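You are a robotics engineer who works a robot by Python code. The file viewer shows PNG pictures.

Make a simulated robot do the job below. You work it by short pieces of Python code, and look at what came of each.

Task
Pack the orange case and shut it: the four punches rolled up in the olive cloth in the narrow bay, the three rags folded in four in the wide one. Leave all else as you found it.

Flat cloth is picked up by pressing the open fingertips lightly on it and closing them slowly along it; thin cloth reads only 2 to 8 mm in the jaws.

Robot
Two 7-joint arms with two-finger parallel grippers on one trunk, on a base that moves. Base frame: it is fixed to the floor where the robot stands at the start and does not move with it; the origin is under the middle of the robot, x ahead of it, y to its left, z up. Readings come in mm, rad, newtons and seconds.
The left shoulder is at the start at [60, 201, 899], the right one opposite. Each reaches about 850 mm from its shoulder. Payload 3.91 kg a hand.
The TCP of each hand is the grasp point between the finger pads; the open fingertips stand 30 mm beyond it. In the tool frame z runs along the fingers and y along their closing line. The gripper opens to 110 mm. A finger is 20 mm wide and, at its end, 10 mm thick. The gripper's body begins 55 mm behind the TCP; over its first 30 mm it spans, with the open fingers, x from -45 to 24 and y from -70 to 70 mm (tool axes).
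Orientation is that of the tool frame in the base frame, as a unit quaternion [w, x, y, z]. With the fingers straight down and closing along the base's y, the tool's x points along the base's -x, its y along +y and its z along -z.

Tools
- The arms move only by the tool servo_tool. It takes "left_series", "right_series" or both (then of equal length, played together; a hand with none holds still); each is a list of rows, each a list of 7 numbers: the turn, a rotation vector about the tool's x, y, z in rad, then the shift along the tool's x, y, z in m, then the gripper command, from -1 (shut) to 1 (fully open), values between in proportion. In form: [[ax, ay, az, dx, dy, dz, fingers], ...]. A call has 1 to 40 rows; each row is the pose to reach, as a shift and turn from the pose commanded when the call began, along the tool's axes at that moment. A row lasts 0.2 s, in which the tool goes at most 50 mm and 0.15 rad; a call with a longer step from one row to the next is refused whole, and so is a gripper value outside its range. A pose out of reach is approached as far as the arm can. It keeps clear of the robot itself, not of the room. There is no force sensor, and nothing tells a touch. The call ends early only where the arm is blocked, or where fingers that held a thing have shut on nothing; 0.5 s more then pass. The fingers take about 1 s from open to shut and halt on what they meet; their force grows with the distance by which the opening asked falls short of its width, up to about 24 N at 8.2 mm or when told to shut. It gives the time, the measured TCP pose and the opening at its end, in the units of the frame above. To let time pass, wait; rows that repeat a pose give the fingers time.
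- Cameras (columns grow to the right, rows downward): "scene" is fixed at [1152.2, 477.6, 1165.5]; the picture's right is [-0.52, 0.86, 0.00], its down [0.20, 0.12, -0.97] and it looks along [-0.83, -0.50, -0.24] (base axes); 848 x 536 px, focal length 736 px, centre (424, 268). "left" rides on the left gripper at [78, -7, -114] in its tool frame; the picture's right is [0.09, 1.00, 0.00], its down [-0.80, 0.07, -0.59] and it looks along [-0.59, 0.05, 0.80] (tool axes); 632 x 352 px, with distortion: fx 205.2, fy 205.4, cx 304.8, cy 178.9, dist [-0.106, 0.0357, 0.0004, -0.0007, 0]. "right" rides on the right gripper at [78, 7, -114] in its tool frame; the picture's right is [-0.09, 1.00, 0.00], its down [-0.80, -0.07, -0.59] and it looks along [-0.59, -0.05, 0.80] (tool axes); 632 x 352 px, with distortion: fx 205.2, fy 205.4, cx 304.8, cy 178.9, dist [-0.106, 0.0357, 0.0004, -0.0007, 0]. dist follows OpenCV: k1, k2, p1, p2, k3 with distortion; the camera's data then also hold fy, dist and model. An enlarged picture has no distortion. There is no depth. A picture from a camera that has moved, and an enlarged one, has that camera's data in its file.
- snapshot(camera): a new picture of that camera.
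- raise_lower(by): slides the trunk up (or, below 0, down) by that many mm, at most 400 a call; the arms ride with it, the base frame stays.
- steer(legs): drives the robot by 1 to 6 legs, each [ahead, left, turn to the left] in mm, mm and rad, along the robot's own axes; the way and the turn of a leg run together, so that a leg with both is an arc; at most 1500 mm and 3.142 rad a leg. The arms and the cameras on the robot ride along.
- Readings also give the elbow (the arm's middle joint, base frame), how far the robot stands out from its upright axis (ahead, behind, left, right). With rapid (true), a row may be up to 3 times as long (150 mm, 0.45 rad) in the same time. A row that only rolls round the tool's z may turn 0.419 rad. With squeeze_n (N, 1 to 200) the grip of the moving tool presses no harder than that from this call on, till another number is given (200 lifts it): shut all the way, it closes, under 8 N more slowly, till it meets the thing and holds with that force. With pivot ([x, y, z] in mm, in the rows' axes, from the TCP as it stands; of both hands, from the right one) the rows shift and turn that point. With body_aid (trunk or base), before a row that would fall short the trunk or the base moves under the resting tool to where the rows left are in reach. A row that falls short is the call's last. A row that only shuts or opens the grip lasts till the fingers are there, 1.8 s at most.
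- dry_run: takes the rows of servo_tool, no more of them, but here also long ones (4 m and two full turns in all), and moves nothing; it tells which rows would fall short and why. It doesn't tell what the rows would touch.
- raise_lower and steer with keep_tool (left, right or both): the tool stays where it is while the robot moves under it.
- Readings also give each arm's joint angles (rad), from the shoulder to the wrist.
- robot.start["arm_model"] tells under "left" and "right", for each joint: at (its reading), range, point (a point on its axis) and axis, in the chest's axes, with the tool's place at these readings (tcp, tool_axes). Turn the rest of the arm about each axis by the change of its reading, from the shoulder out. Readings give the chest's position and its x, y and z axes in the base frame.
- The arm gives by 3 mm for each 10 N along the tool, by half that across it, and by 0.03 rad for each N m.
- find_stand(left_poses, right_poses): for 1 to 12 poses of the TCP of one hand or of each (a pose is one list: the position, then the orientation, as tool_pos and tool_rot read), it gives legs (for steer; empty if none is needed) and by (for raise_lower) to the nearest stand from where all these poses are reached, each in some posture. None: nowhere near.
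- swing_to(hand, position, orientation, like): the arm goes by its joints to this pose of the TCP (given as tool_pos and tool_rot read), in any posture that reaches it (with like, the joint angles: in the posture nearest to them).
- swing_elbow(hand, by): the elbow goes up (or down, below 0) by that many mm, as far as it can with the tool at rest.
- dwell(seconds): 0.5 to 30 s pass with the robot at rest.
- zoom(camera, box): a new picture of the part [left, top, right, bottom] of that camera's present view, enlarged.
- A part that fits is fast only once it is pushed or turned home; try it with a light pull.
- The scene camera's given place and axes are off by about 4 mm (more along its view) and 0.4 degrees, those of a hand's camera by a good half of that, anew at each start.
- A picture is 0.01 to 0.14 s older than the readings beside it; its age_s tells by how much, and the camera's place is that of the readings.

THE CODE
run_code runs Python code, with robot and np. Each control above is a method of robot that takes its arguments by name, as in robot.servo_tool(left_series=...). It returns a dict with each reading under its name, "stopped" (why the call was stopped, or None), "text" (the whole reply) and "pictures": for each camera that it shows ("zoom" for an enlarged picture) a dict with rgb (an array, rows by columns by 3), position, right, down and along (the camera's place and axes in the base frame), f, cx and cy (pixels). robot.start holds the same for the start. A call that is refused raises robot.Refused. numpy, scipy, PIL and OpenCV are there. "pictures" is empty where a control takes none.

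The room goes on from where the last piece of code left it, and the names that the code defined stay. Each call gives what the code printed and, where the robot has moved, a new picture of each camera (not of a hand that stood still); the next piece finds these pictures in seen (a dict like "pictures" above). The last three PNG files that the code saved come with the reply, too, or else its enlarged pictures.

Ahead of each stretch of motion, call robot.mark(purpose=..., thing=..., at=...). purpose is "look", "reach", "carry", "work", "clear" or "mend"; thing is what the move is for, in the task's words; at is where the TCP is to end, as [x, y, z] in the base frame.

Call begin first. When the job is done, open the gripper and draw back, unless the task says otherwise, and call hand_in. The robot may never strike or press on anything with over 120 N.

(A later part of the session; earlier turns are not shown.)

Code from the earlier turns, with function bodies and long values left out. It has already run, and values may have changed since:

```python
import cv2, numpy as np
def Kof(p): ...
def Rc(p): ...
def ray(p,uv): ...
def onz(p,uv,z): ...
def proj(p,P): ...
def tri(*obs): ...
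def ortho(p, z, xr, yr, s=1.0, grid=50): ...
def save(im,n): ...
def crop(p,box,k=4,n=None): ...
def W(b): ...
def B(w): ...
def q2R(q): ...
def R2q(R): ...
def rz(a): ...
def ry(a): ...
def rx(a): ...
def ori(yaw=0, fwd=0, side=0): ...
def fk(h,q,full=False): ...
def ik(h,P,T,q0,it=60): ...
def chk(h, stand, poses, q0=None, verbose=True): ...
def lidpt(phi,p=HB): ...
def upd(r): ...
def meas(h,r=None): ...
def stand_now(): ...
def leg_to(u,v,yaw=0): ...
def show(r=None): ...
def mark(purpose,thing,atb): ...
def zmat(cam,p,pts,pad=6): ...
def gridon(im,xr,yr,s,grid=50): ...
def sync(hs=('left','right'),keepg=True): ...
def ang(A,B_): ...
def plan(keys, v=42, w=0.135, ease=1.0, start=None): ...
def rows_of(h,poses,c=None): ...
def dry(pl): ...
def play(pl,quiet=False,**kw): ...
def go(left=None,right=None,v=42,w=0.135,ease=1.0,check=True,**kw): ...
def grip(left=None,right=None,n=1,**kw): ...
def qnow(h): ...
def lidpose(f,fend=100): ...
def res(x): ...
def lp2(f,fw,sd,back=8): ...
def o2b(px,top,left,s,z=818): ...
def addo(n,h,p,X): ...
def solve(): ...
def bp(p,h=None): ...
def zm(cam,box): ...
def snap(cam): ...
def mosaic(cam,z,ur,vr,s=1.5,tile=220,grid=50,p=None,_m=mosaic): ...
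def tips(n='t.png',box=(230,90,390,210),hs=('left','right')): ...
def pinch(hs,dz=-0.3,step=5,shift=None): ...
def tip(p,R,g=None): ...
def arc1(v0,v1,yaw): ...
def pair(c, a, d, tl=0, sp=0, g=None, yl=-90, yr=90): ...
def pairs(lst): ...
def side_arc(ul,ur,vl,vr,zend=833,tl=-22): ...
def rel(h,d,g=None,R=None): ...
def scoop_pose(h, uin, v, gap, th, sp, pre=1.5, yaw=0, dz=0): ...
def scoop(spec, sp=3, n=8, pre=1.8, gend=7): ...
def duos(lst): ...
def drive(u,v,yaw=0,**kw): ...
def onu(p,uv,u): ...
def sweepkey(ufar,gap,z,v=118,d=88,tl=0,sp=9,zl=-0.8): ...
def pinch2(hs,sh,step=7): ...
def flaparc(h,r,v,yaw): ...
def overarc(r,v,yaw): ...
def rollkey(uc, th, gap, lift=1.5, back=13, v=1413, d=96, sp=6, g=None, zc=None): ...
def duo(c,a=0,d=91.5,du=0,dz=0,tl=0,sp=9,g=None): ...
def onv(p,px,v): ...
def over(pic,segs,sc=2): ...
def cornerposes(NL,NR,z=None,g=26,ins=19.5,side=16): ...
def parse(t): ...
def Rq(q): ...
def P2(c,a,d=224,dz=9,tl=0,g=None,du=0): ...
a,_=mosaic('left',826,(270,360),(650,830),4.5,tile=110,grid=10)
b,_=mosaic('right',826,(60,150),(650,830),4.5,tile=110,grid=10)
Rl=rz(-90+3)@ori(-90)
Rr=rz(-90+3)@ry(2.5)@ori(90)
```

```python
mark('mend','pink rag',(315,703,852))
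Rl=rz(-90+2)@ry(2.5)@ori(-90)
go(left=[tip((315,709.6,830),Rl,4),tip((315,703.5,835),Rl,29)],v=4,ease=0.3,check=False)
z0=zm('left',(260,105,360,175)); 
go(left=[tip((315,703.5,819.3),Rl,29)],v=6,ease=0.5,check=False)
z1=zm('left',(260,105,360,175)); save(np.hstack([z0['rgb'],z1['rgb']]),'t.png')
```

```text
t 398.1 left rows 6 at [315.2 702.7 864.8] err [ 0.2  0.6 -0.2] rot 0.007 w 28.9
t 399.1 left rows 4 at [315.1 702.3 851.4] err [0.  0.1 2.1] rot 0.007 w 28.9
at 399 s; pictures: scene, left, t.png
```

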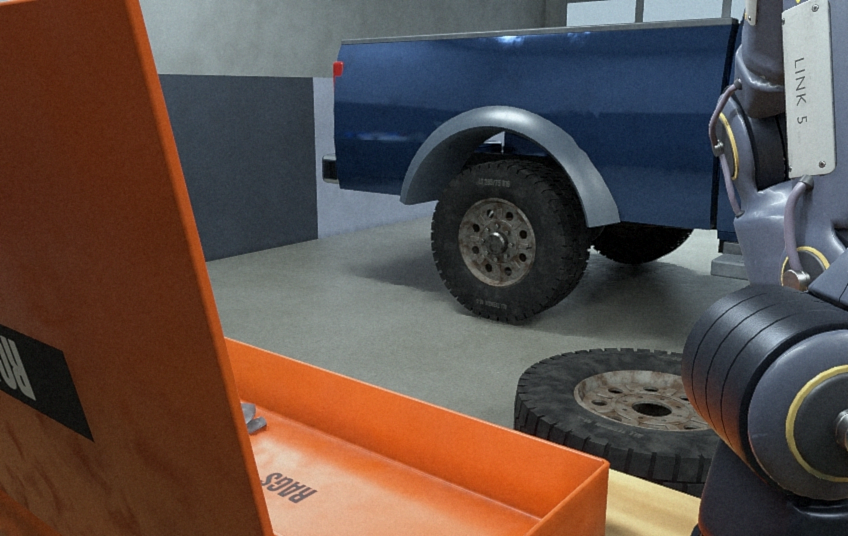

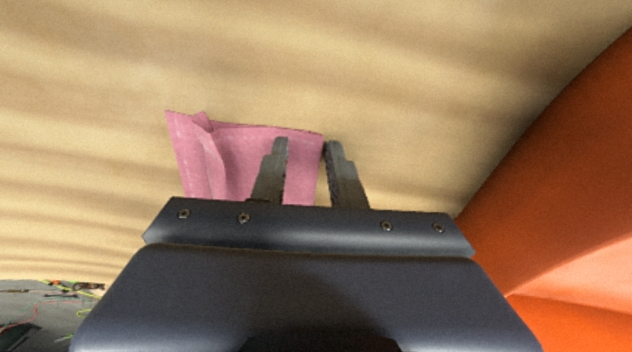

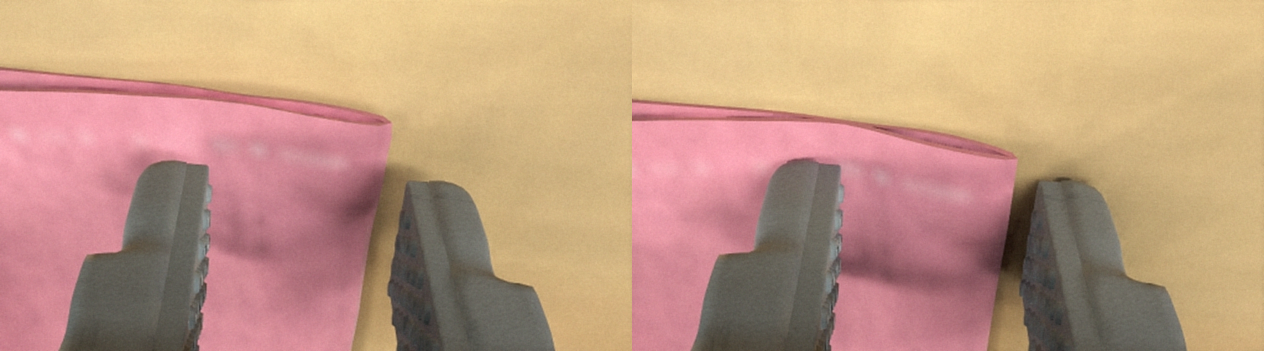

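```python
pinch2(('left',),(0,9,0),step=4)
tips(box=(260,105,360,175))
```

```text
t 400.9 left rows 8 at [315.  709.8 851.9] err [-0.  -1.4  2.6] rot 0.006 w 8.6
at 401 s; pictures: scene, left, t.png
```

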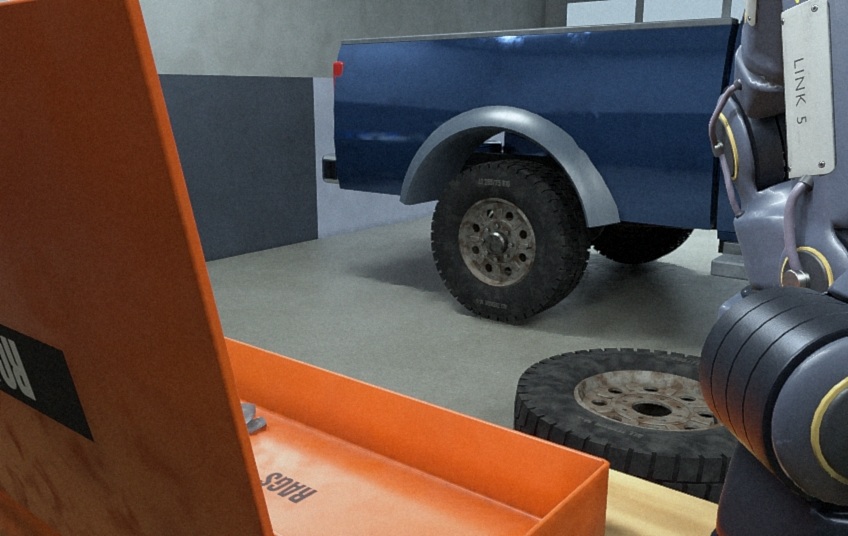

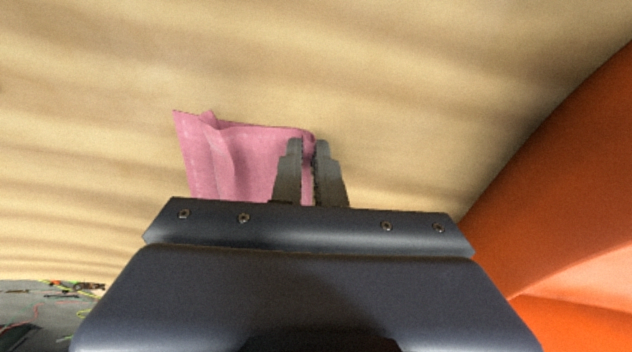

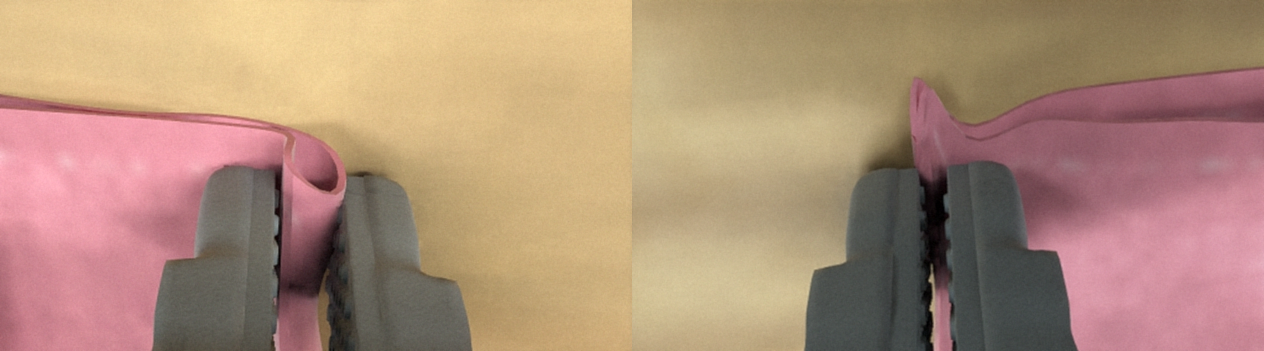

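```python
mark('mend','pink rag',(208,705,1000))
r=go(**duos([P2((208.5,705,850),-90,214,0,-1,du=-14),P2((208.5,708,910),-90,214,0,0,du=-6),P2((208.5,706,972),-90,214,0,0,du=0)]),v=[10,20,20])
tips(box=(240,40,380,180))
```

```text
t 403.7 left rows 12 at [ 315.7  705.8 1002.1] err [ 0.2 -0.2  0.1] rot 0.006 w 8.2
t 403.7 right rows 12 at [ 101.7  706.2 1002.5] err [0.2 0.2 0.5] rot 0.005 w 3.0
at 404 s; pictures: scene, right, left, t.png
```

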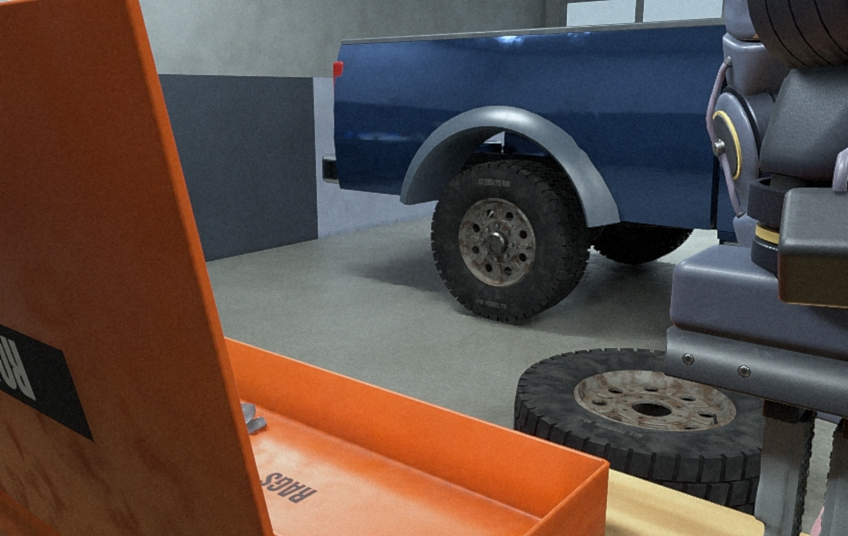

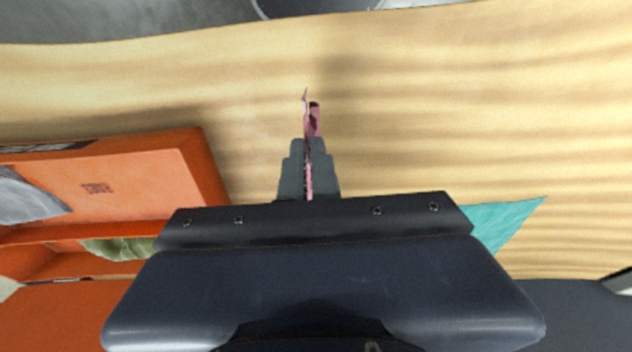

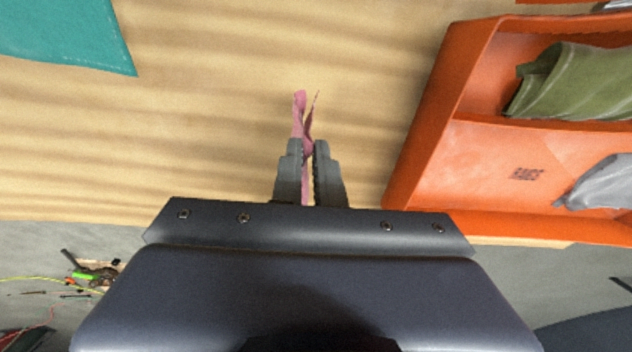

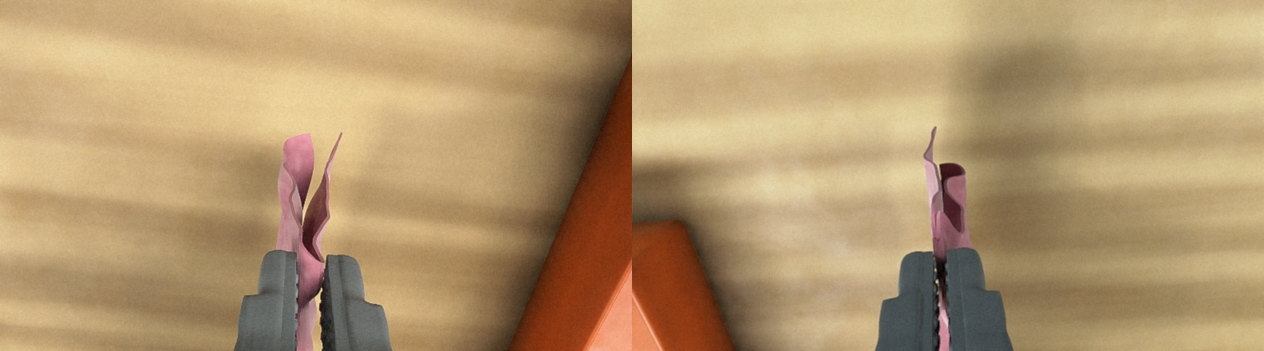

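```python
zl=zm('left',(280,80,335,140)); zr=zm('right',(285,80,340,140))
save(np.hstack([zl['rgb'],zr['rgb']]),'t.png')
```

```text
at 405 s; pictures: t.png
```

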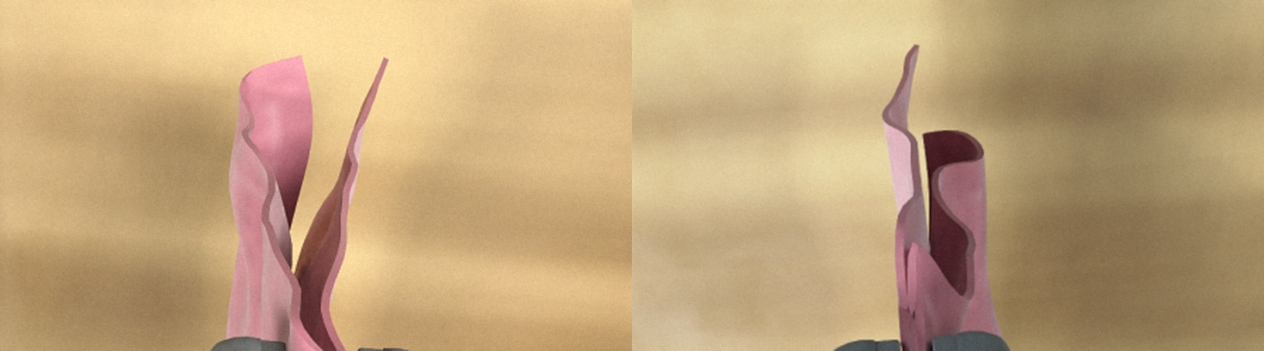

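```python
upd(robot.dwell(seconds=3))
zl2=zm('left',(280,80,335,140)); zr2=zm('right',(285,80,340,140))
save(np.vstack([np.hstack([zl['rgb'],zr['rgb']]),np.hstack([zl2['rgb'],zr2['rgb']])]),'t.png')
for nm,pic,pts,u in (('far',zl2,[(302,56),(243,78),(386,58)],335),('near',zr2,[(917-632,45),(925-632,133),(982-632,150),(937-632,175)],82)):
    print(nm,np.round(onu(pic,pts,u),0).tolist())
```

```text
far [[335.0, 709.0, 859.0], [335.0, 720.0, 882.0], [335.0, 691.0, 854.0]]
near [[82.0, 711.0, 842.0], [82.0, 711.0, 910.0], [82.0, 720.0, 923.0], [82.0, 713.0, 934.0]]
at 408 s; pictures: scene, t.png
```

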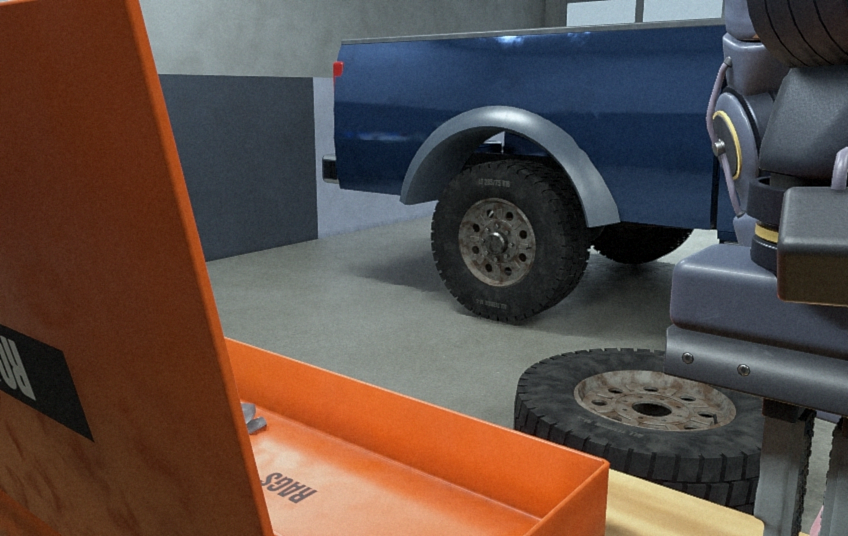

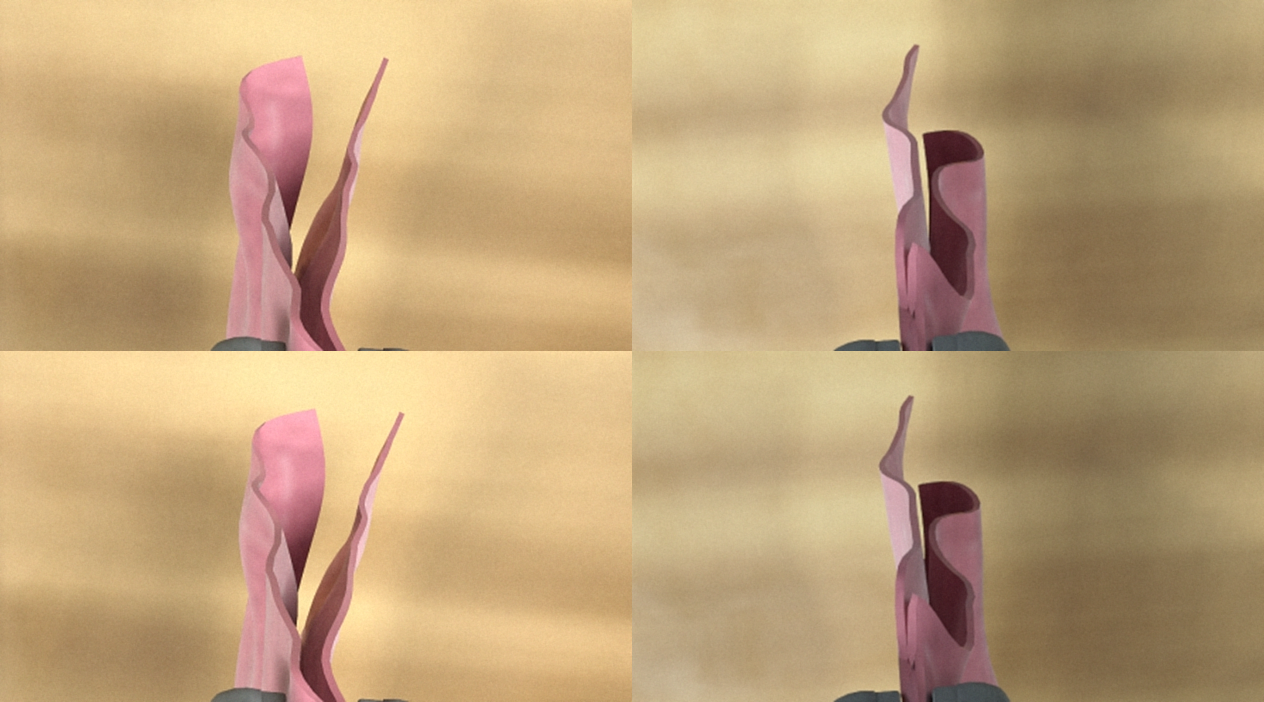

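```python
mark('work','pink rag',(208,845,860))
r=go(**duos([P2((208.5,709,946),-90,214,0,3),P2((208.5,726,921),-90,214,0,10),P2((208.5,766,882),-90,214,0,22),P2((208.5,808,844),-90,214,-0.8,32),P2((208.5,828,831),-90,214,-0.8,34)]),v=[16,18,20,18,12])
tips('t0.png',box=(200,60,420,200))
r=go(**duos([P2((208.5,821,837),-90,214,-0.8,34,g=24)]),v=4,ease=0.3,check=False)
tips('t1.png',box=(200,60,420,200))
```

```text
t 411.7 left rows 15 at [315.4 845.7 855.8] err [-0.1  0.9  0.3] rot 0.005 w 7.9
t 411.7 right rows 15 at [101.3 845.7 856.5] err [-0.2  0.9  0.2] rot 0.006 w 2.8
t 412.9 left rows 3 at [315.5 837.8 861.4] err [-0.   0.1 -0.1] rot 0.004 w 23.9
t 412.9 right rows 3 at [101.5 838.4 863. ] err [0.  0.7 0.7] rot 0.004 w 24.2
at 413 s; pictures: scene, right, left, t0.png, t1.png
```

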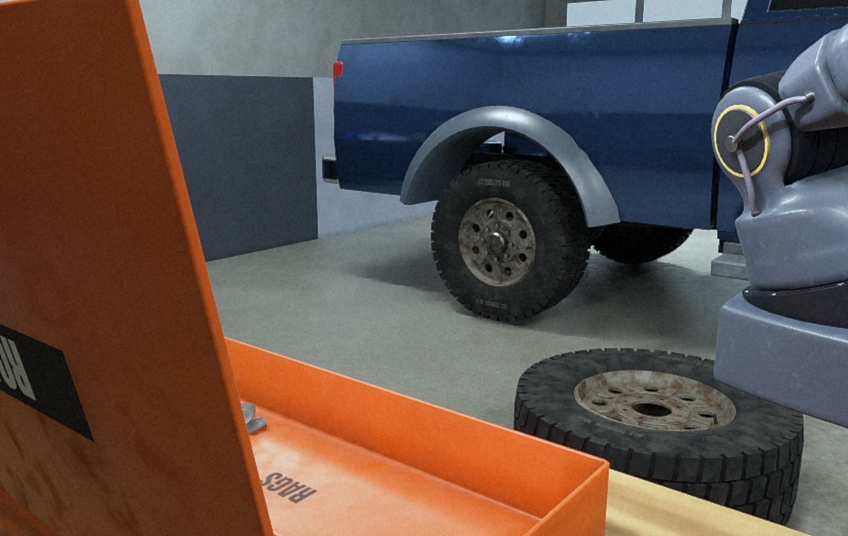

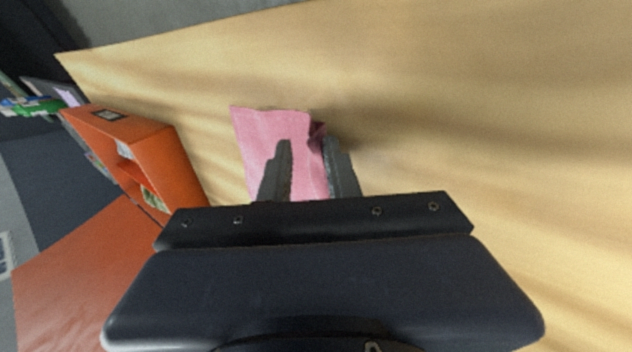

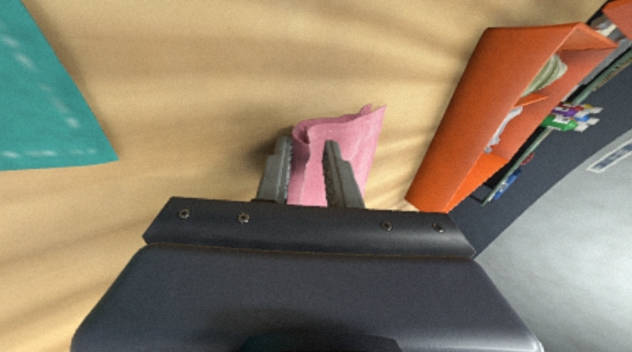

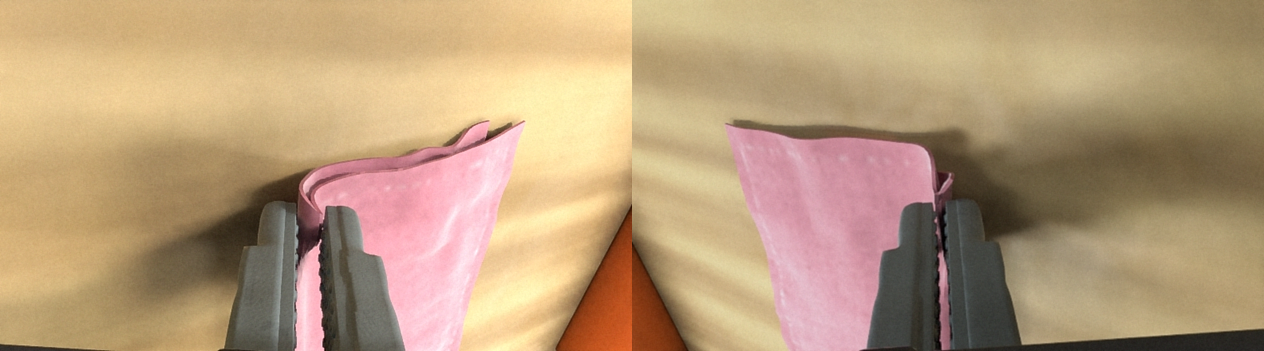

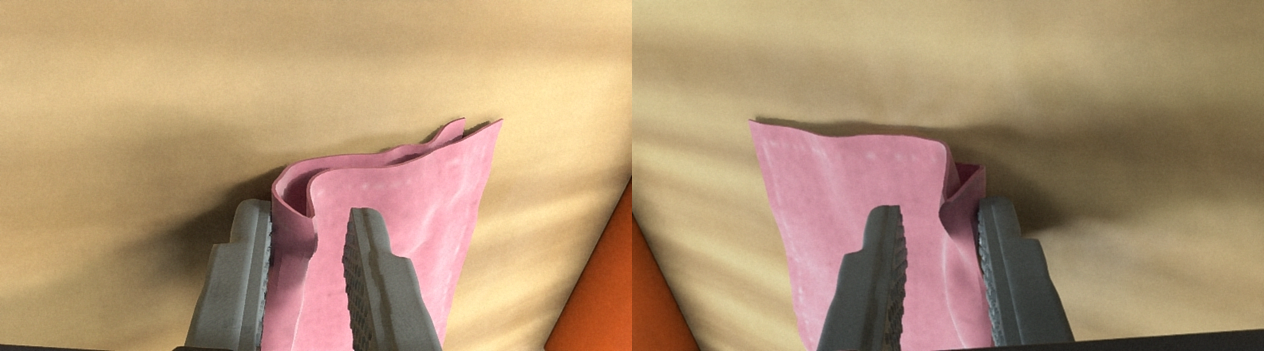

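```python
mark('clear','pink rag',(208,830,905))
r=go(**duos([P2((208.5,838,834),-90,214,-0.8,22,g=26),P2((208.5,858,831),-90,214,-0.8,10,g=26),P2((208.5,872,836),-90,214,-0.8,5,g=26),P2((208.5,850,880),-90,214,-0.8,0,g=20)]),v=[10,10,10,22])
a,_=mosaic('left',825,(240,360),(700,900),4,tile=110,grid=10)
b,_=mosaic('right',825,(60,180),(700,900),4,tile=110,grid=10)
save(np.vstack([a,b]),'m.png'); tips(box=(200,60,420,200))
```

```text
t 415.3 left rows 9 at [315.9 849.9 909.8] err [ 0.4 -0.1  0.2] rot 0.003 w 21.8
t 415.3 right rows 9 at [101.9 850.1 911.3] err [0.4 0.1 0.9] rot 0.005 w 20.2
at 415 s; pictures: scene, right, left, m.png, t.png
```

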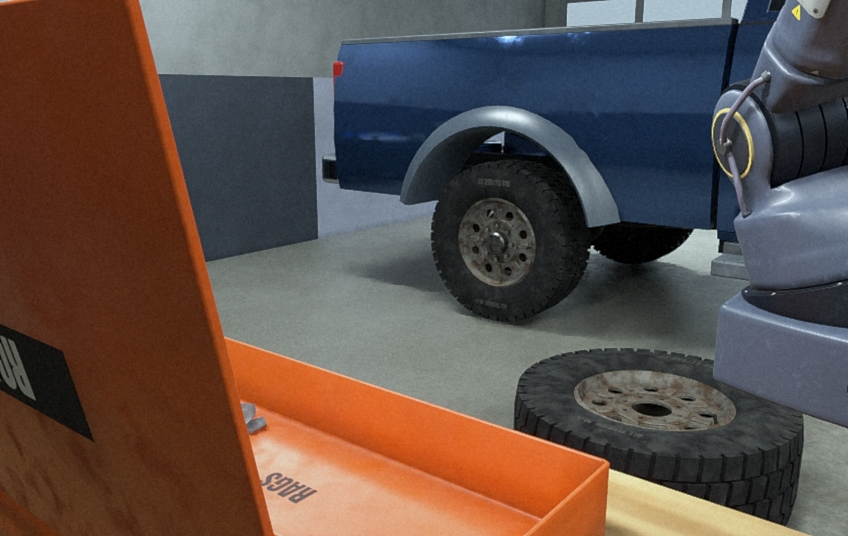

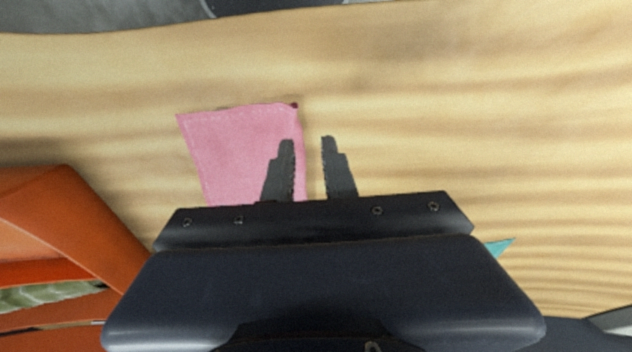

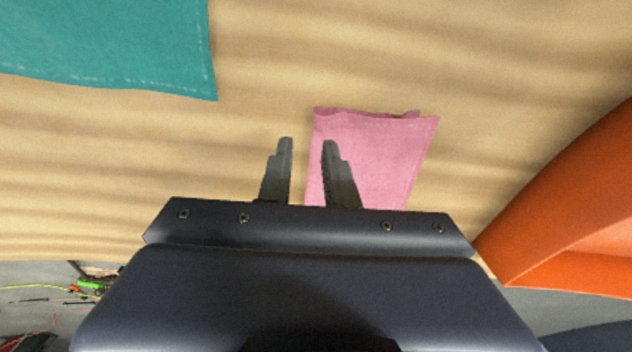

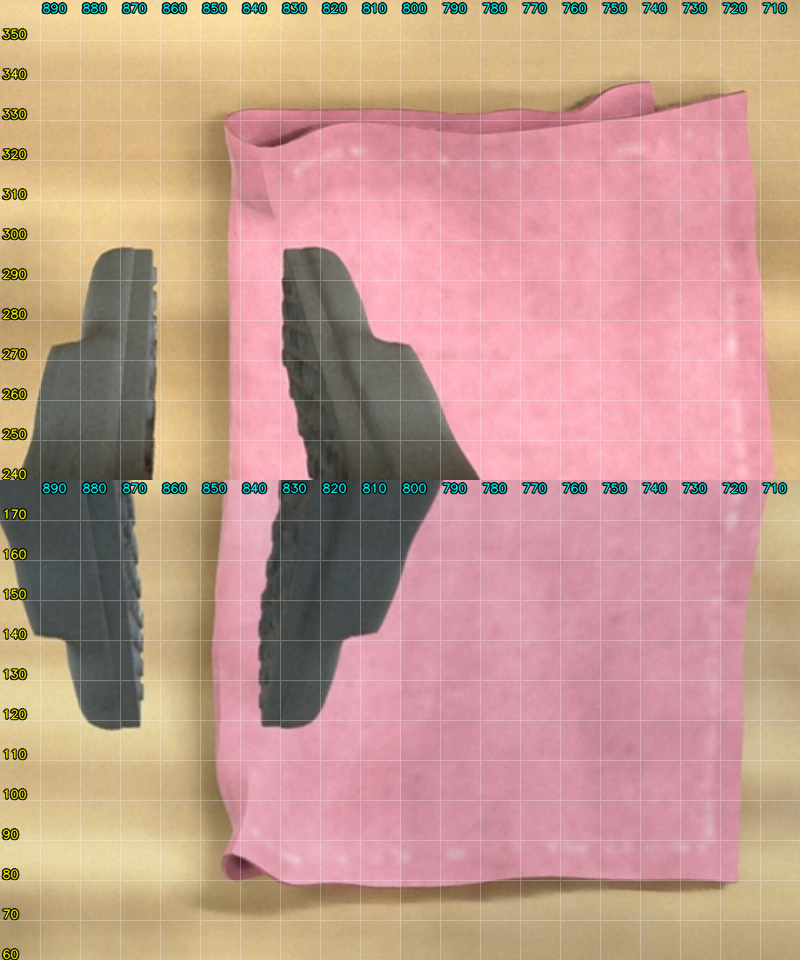

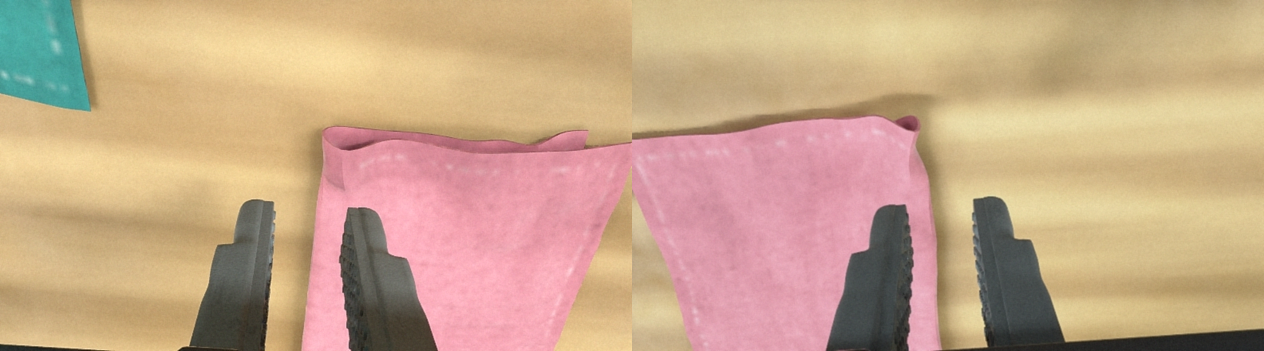

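```python
def D2(c,g=None,tl=0,a=0,d=70,sp=14,dz=-0.6,du=0): return dict(c=c,a=a,d=d,dz=dz,tl=tl,sp=sp,g=g,du=du)
mark('reach','pink rag',(207,793,852))
r=go(**duos([D2((208,830,892),50,a=-62,d=175,sp=4),D2((207,802,878),90,a=-22,d=105,sp=10),D2((207,793.5,850),102),D2((207,793.5,834),102),D2((207,793.5,821.5),102)]),v=[30,30,24,16,5])
tips('t0.png',box=(200,70,420,200))
mark('work','pink rag',(217,793,852))
def rows_close(c0,c1,g0,g1,n,**kw):
    L=[duo(**D2(np.array(c0,float)+(np.array(c1,float)-c0)*(i+1)/n,g0+(g1-g0)*(i+1)/n,**kw)) for i in range(n)]
    return play({'left':[l for l,r in L],'right':[r for l,r in L]})
r=rows_close((207,793.5,821.5),(217,793.5,821.5),102,44,8)
tips(box=(200,70,420,200))
```

```text
t 419.0 left rows 18 at [207.  835.2 853.1] err [ 0.  -0.5  2.8] rot 0.001 w 100.3
t 419.0 right rows 18 at [206.9 750.7 854. ] err [-0.1 -0.6  3.1] rot 0.007 w 100.6
t 421.1 left rows 8 at [216.5 835.1 853.1] err [-0.5 -0.6  2.8] rot 0.005 w 43.3
t 421.1 right rows 8 at [216.8 751.2 854. ] err [-0.2 -0.1  3.1] rot 0.004 w 42.5
at 421 s; pictures: scene, right, left, t0.png, t.png
```

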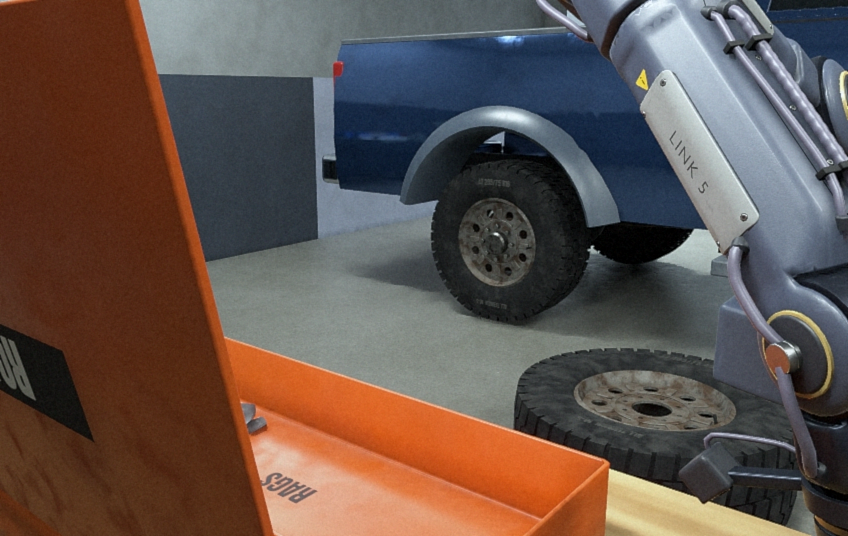

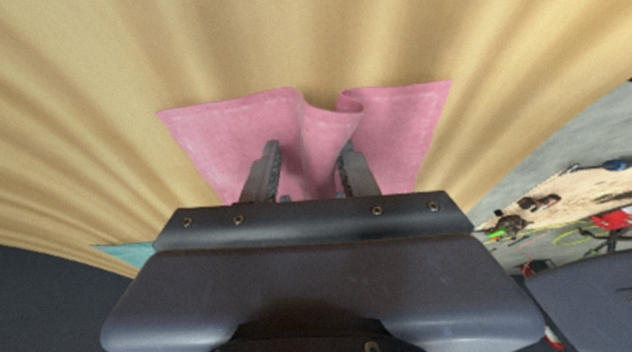

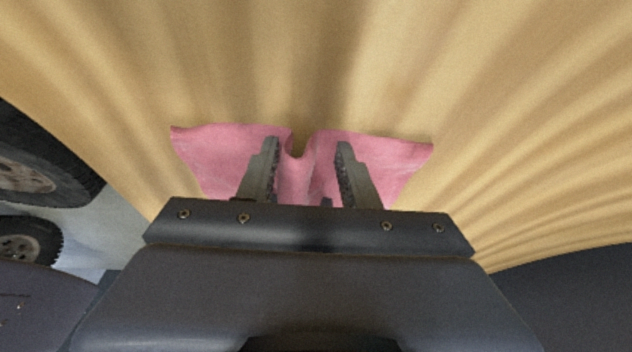

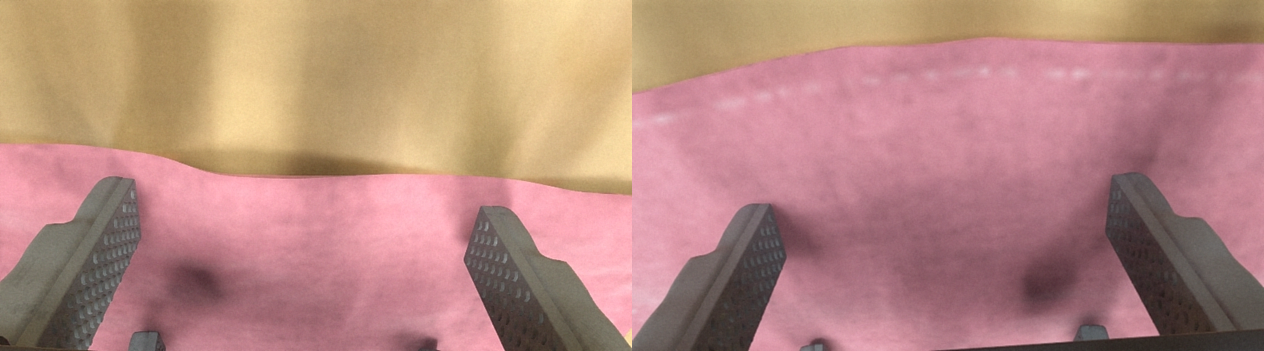

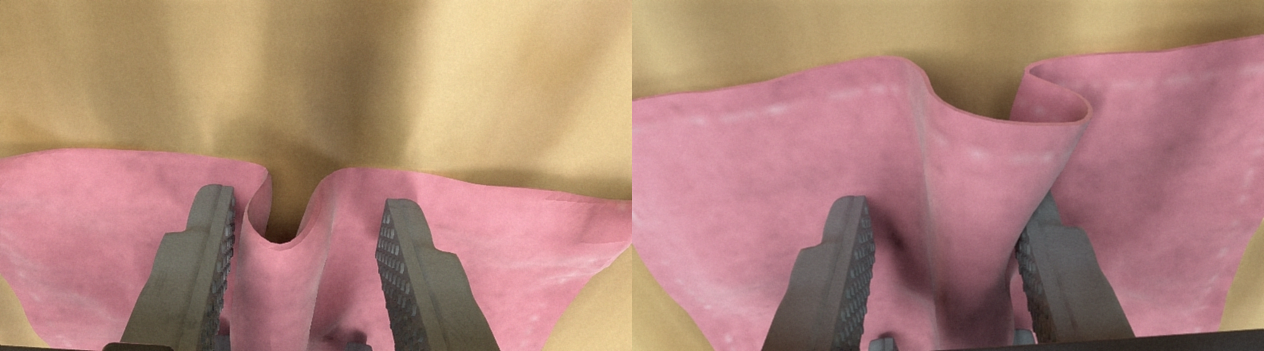

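```python
r=rows_close((217,793.5,821.5),(208,793.5,821.5),44,18,5)
tips(box=(240,70,400,200))
```

```text
t 422.4 left rows 5 at [209.8 835.6 853.2] err [ 1.8 -0.2  2.9] rot 0.007 w 17.0
t 422.4 right rows 5 at [209.7 751.  854.1] err [ 1.7 -0.2  3.2] rot 0.010 w 17.8
at 422 s; pictures: scene, right, left, t.png
```

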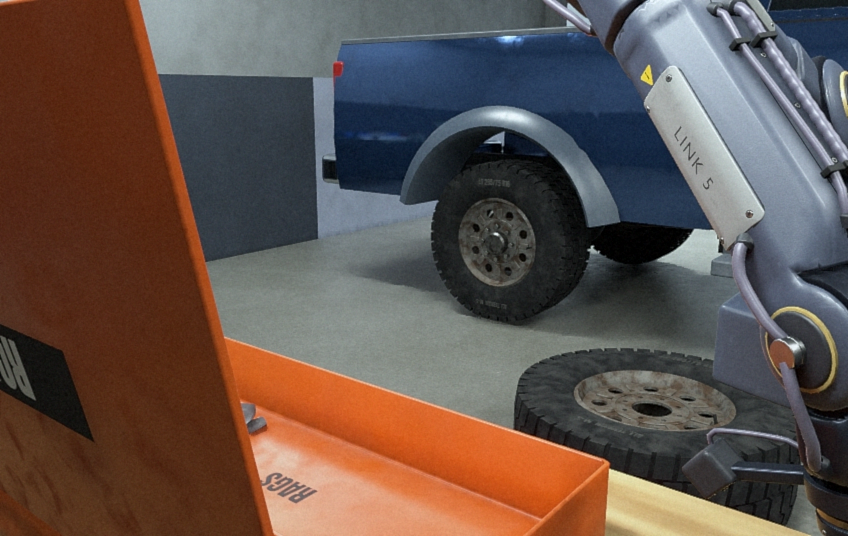

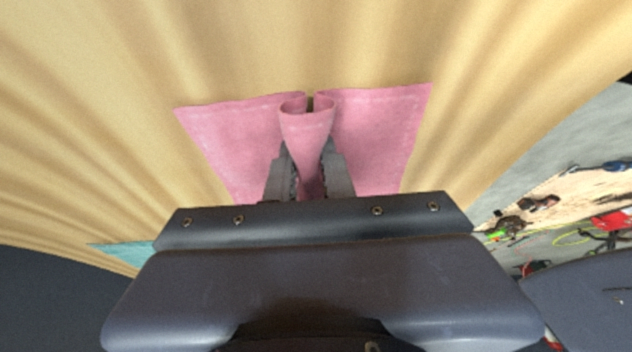

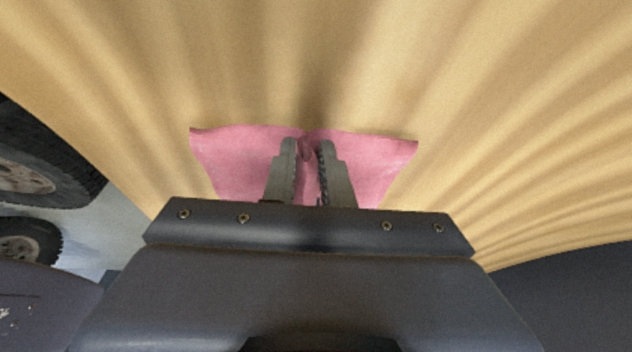

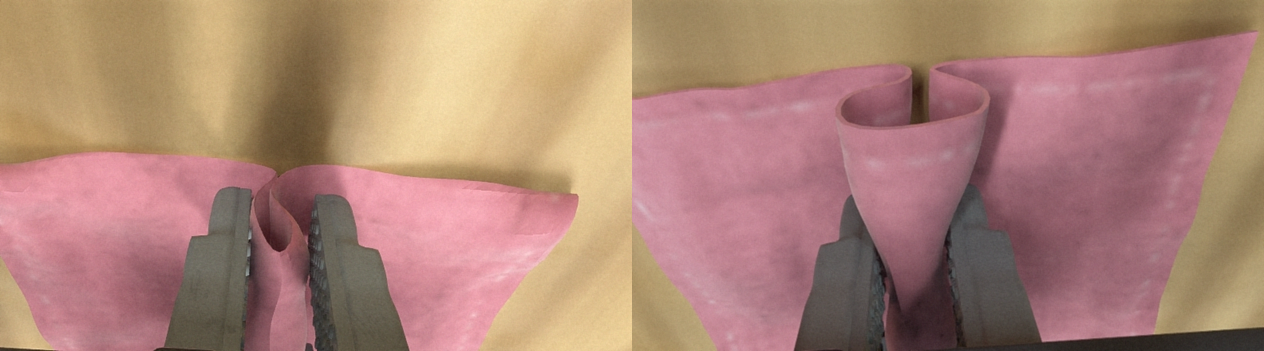

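```python
r=grip(left=0,right=0)
mark('carry','pink rag',(190,793,1050))
r=go(**duos([D2((208,793.5,850)),D2((203,793.5,930)),D2((185,793.5,1015))]),v=[12,24,28])
tips(box=(240,40,400,200))
```

```text
t 427.6 left rows 1 at [209.2 835.1 853.2] err [ 1.2 -0.7  2.9] rot 0.008 w 7.2
t 427.6 right rows 1 at [208.1 751.6 854.3] err [0.1 0.4 3.4] rot 0.004 w 5.0
t 430.3 left rows 11 at [ 185.1  835.1 1044.4] err [ 0.1 -0.7  0.6] rot 0.003 w 6.2
t 430.3 right rows 11 at [ 185.2  751.  1045.1] err [ 0.2 -0.2  0.7] rot 0.003 w 5.0
at 431 s; pictures: scene, right, left, t.png
```

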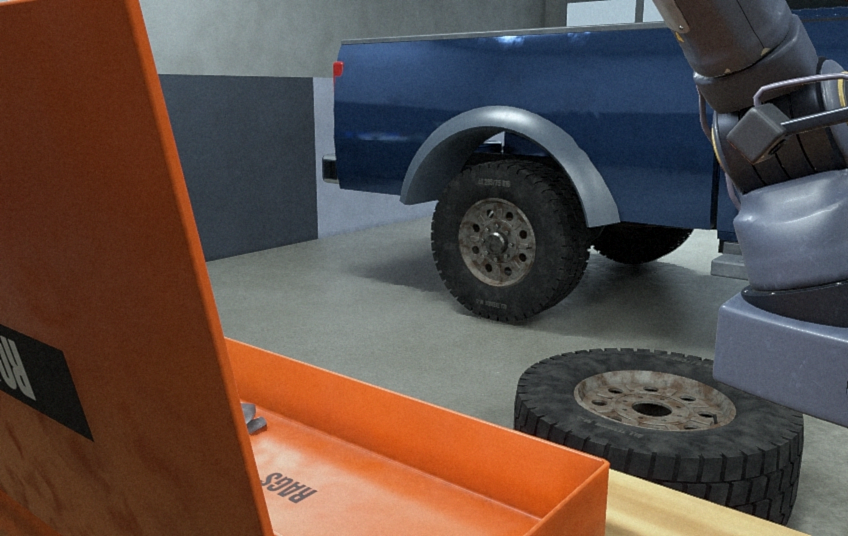

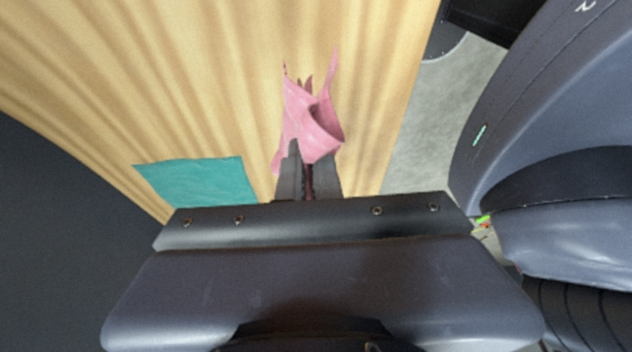

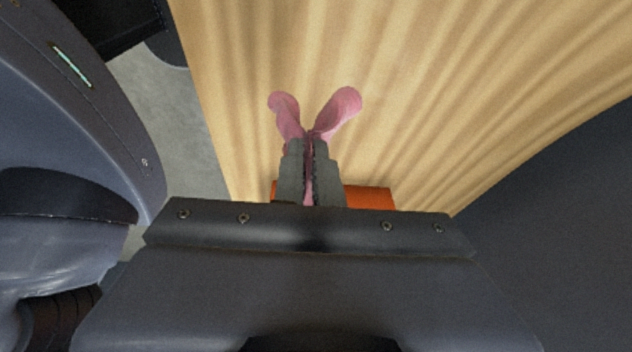

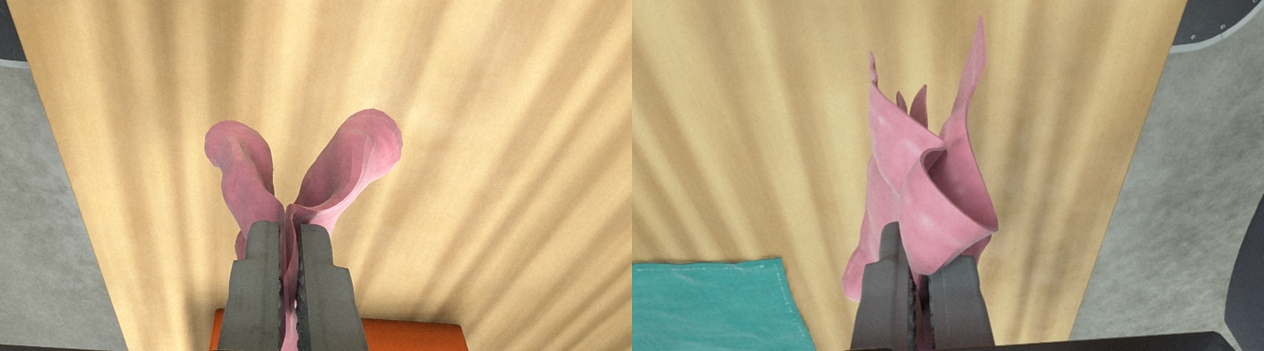

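```python
mark('carry','pink rag',(80,298,1025))
r=go(**duos([D2((130,793.5,1008),tl=-2),D2((80,793.5,995),tl=-5)]),v=28)
drive(-248,285)
p=zm('scene',(200,180,520,420)); save(p['rgb'],'a.png')
```

```text
t 432.6 left rows 6 at [  82.9  835.2 1023.6] err [ 0.3 -0.6 -0.1] rot 0.006 w 6.2
t 432.6 right rows 6 at [  82.6  751.1 1024.8] err [ 0.1 -0.2  0.5] rot 0.003 w 5.0
t 436.0 stopped None stand [-245.8  262.7 1134.     0.2]
  left [  71.9  322.3 1023.7] z [-0.08, -0.24, -0.97] y [1.0, -0.01, -0.08] w 6.2 q [-0.216, 0.396, 0.229, 2.182, -0.229, 0.703, -0.935]
  right [  72.   238.3 1024.9] z [-0.08, 0.24, -0.97] y [-1.0, 0.0, 0.09] w 5.0 q [0.082, 0.543, 0.702, 2.143, -0.559, 0.782, -0.534]
at 436 s; pictures: scene, right, left, a.png
```

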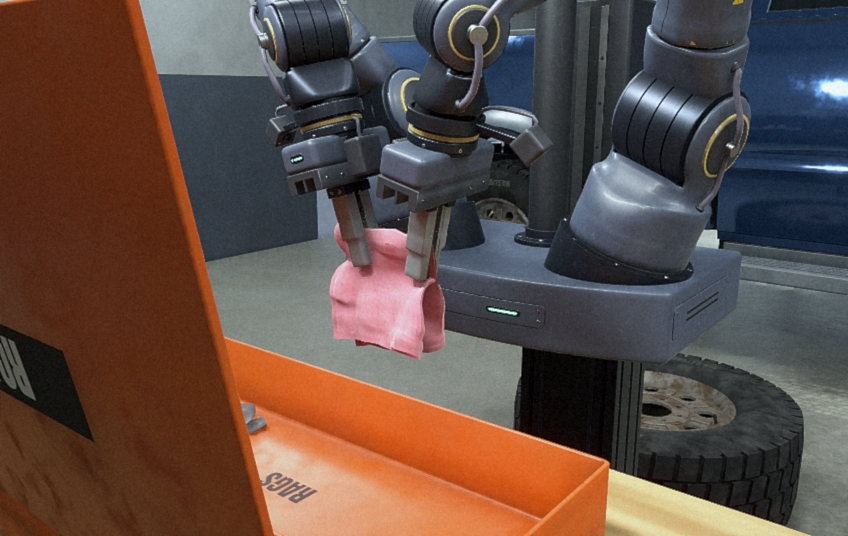

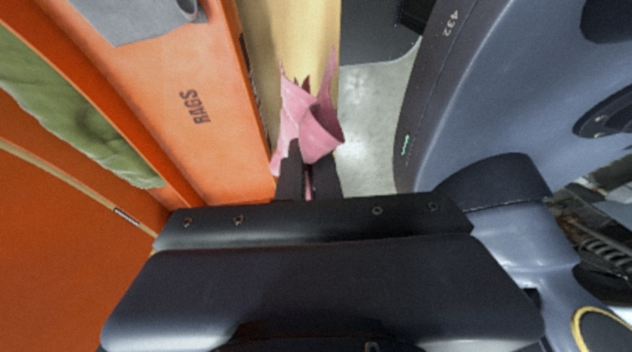

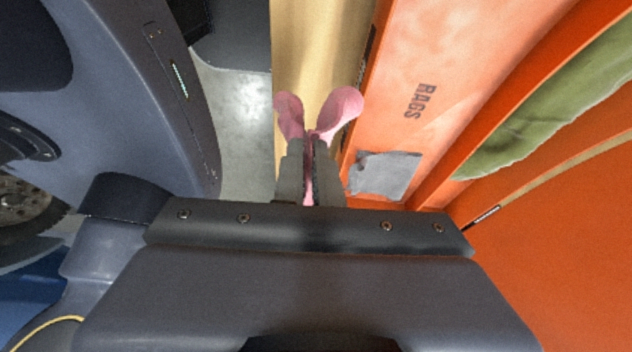

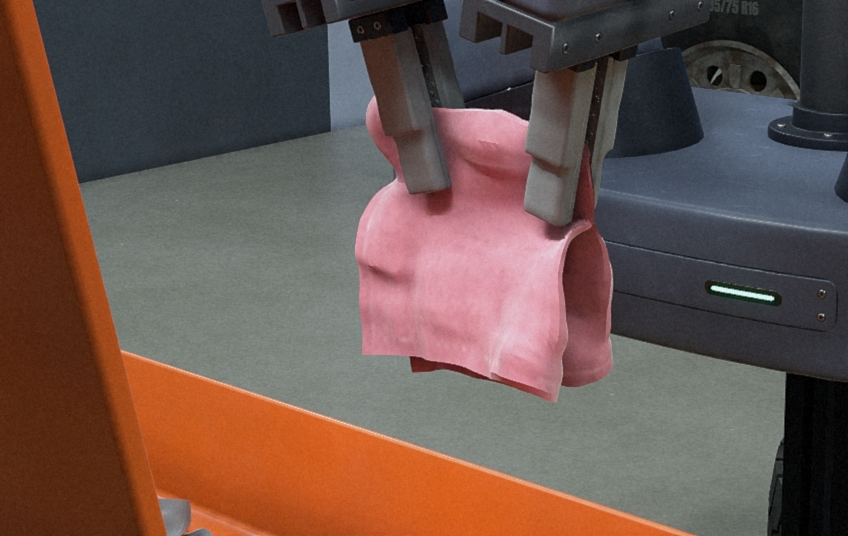

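```python
mark('carry','pink rag',(235,298,860))
k=duos([D2((72,292,955),tl=-8),D2((100,298,926),tl=-15),D2((150,298,914),tl=-23),D2((192,298,897),tl=-25),D2((212,298,868),tl=-25)])
r=go(**k,v=[20,20,20,18,14])
p=zm('scene',(220,330,480,520)); save(p['rgb'],'a.png'); tips(box=(180,40,440,200))
```

```text
t 439.8 left rows 15 at [224.4 340.8 893.6] err [ 0.1  0.5 -0.5] rot 0.003 w 3.8
t 439.8 right rows 15 at [224.5 256.2 894.2] err [ 0.2  0.4 -0.5] rot 0.006 w 5.0
at 440 s; pictures: scene, right, left, a.png, t.png
```

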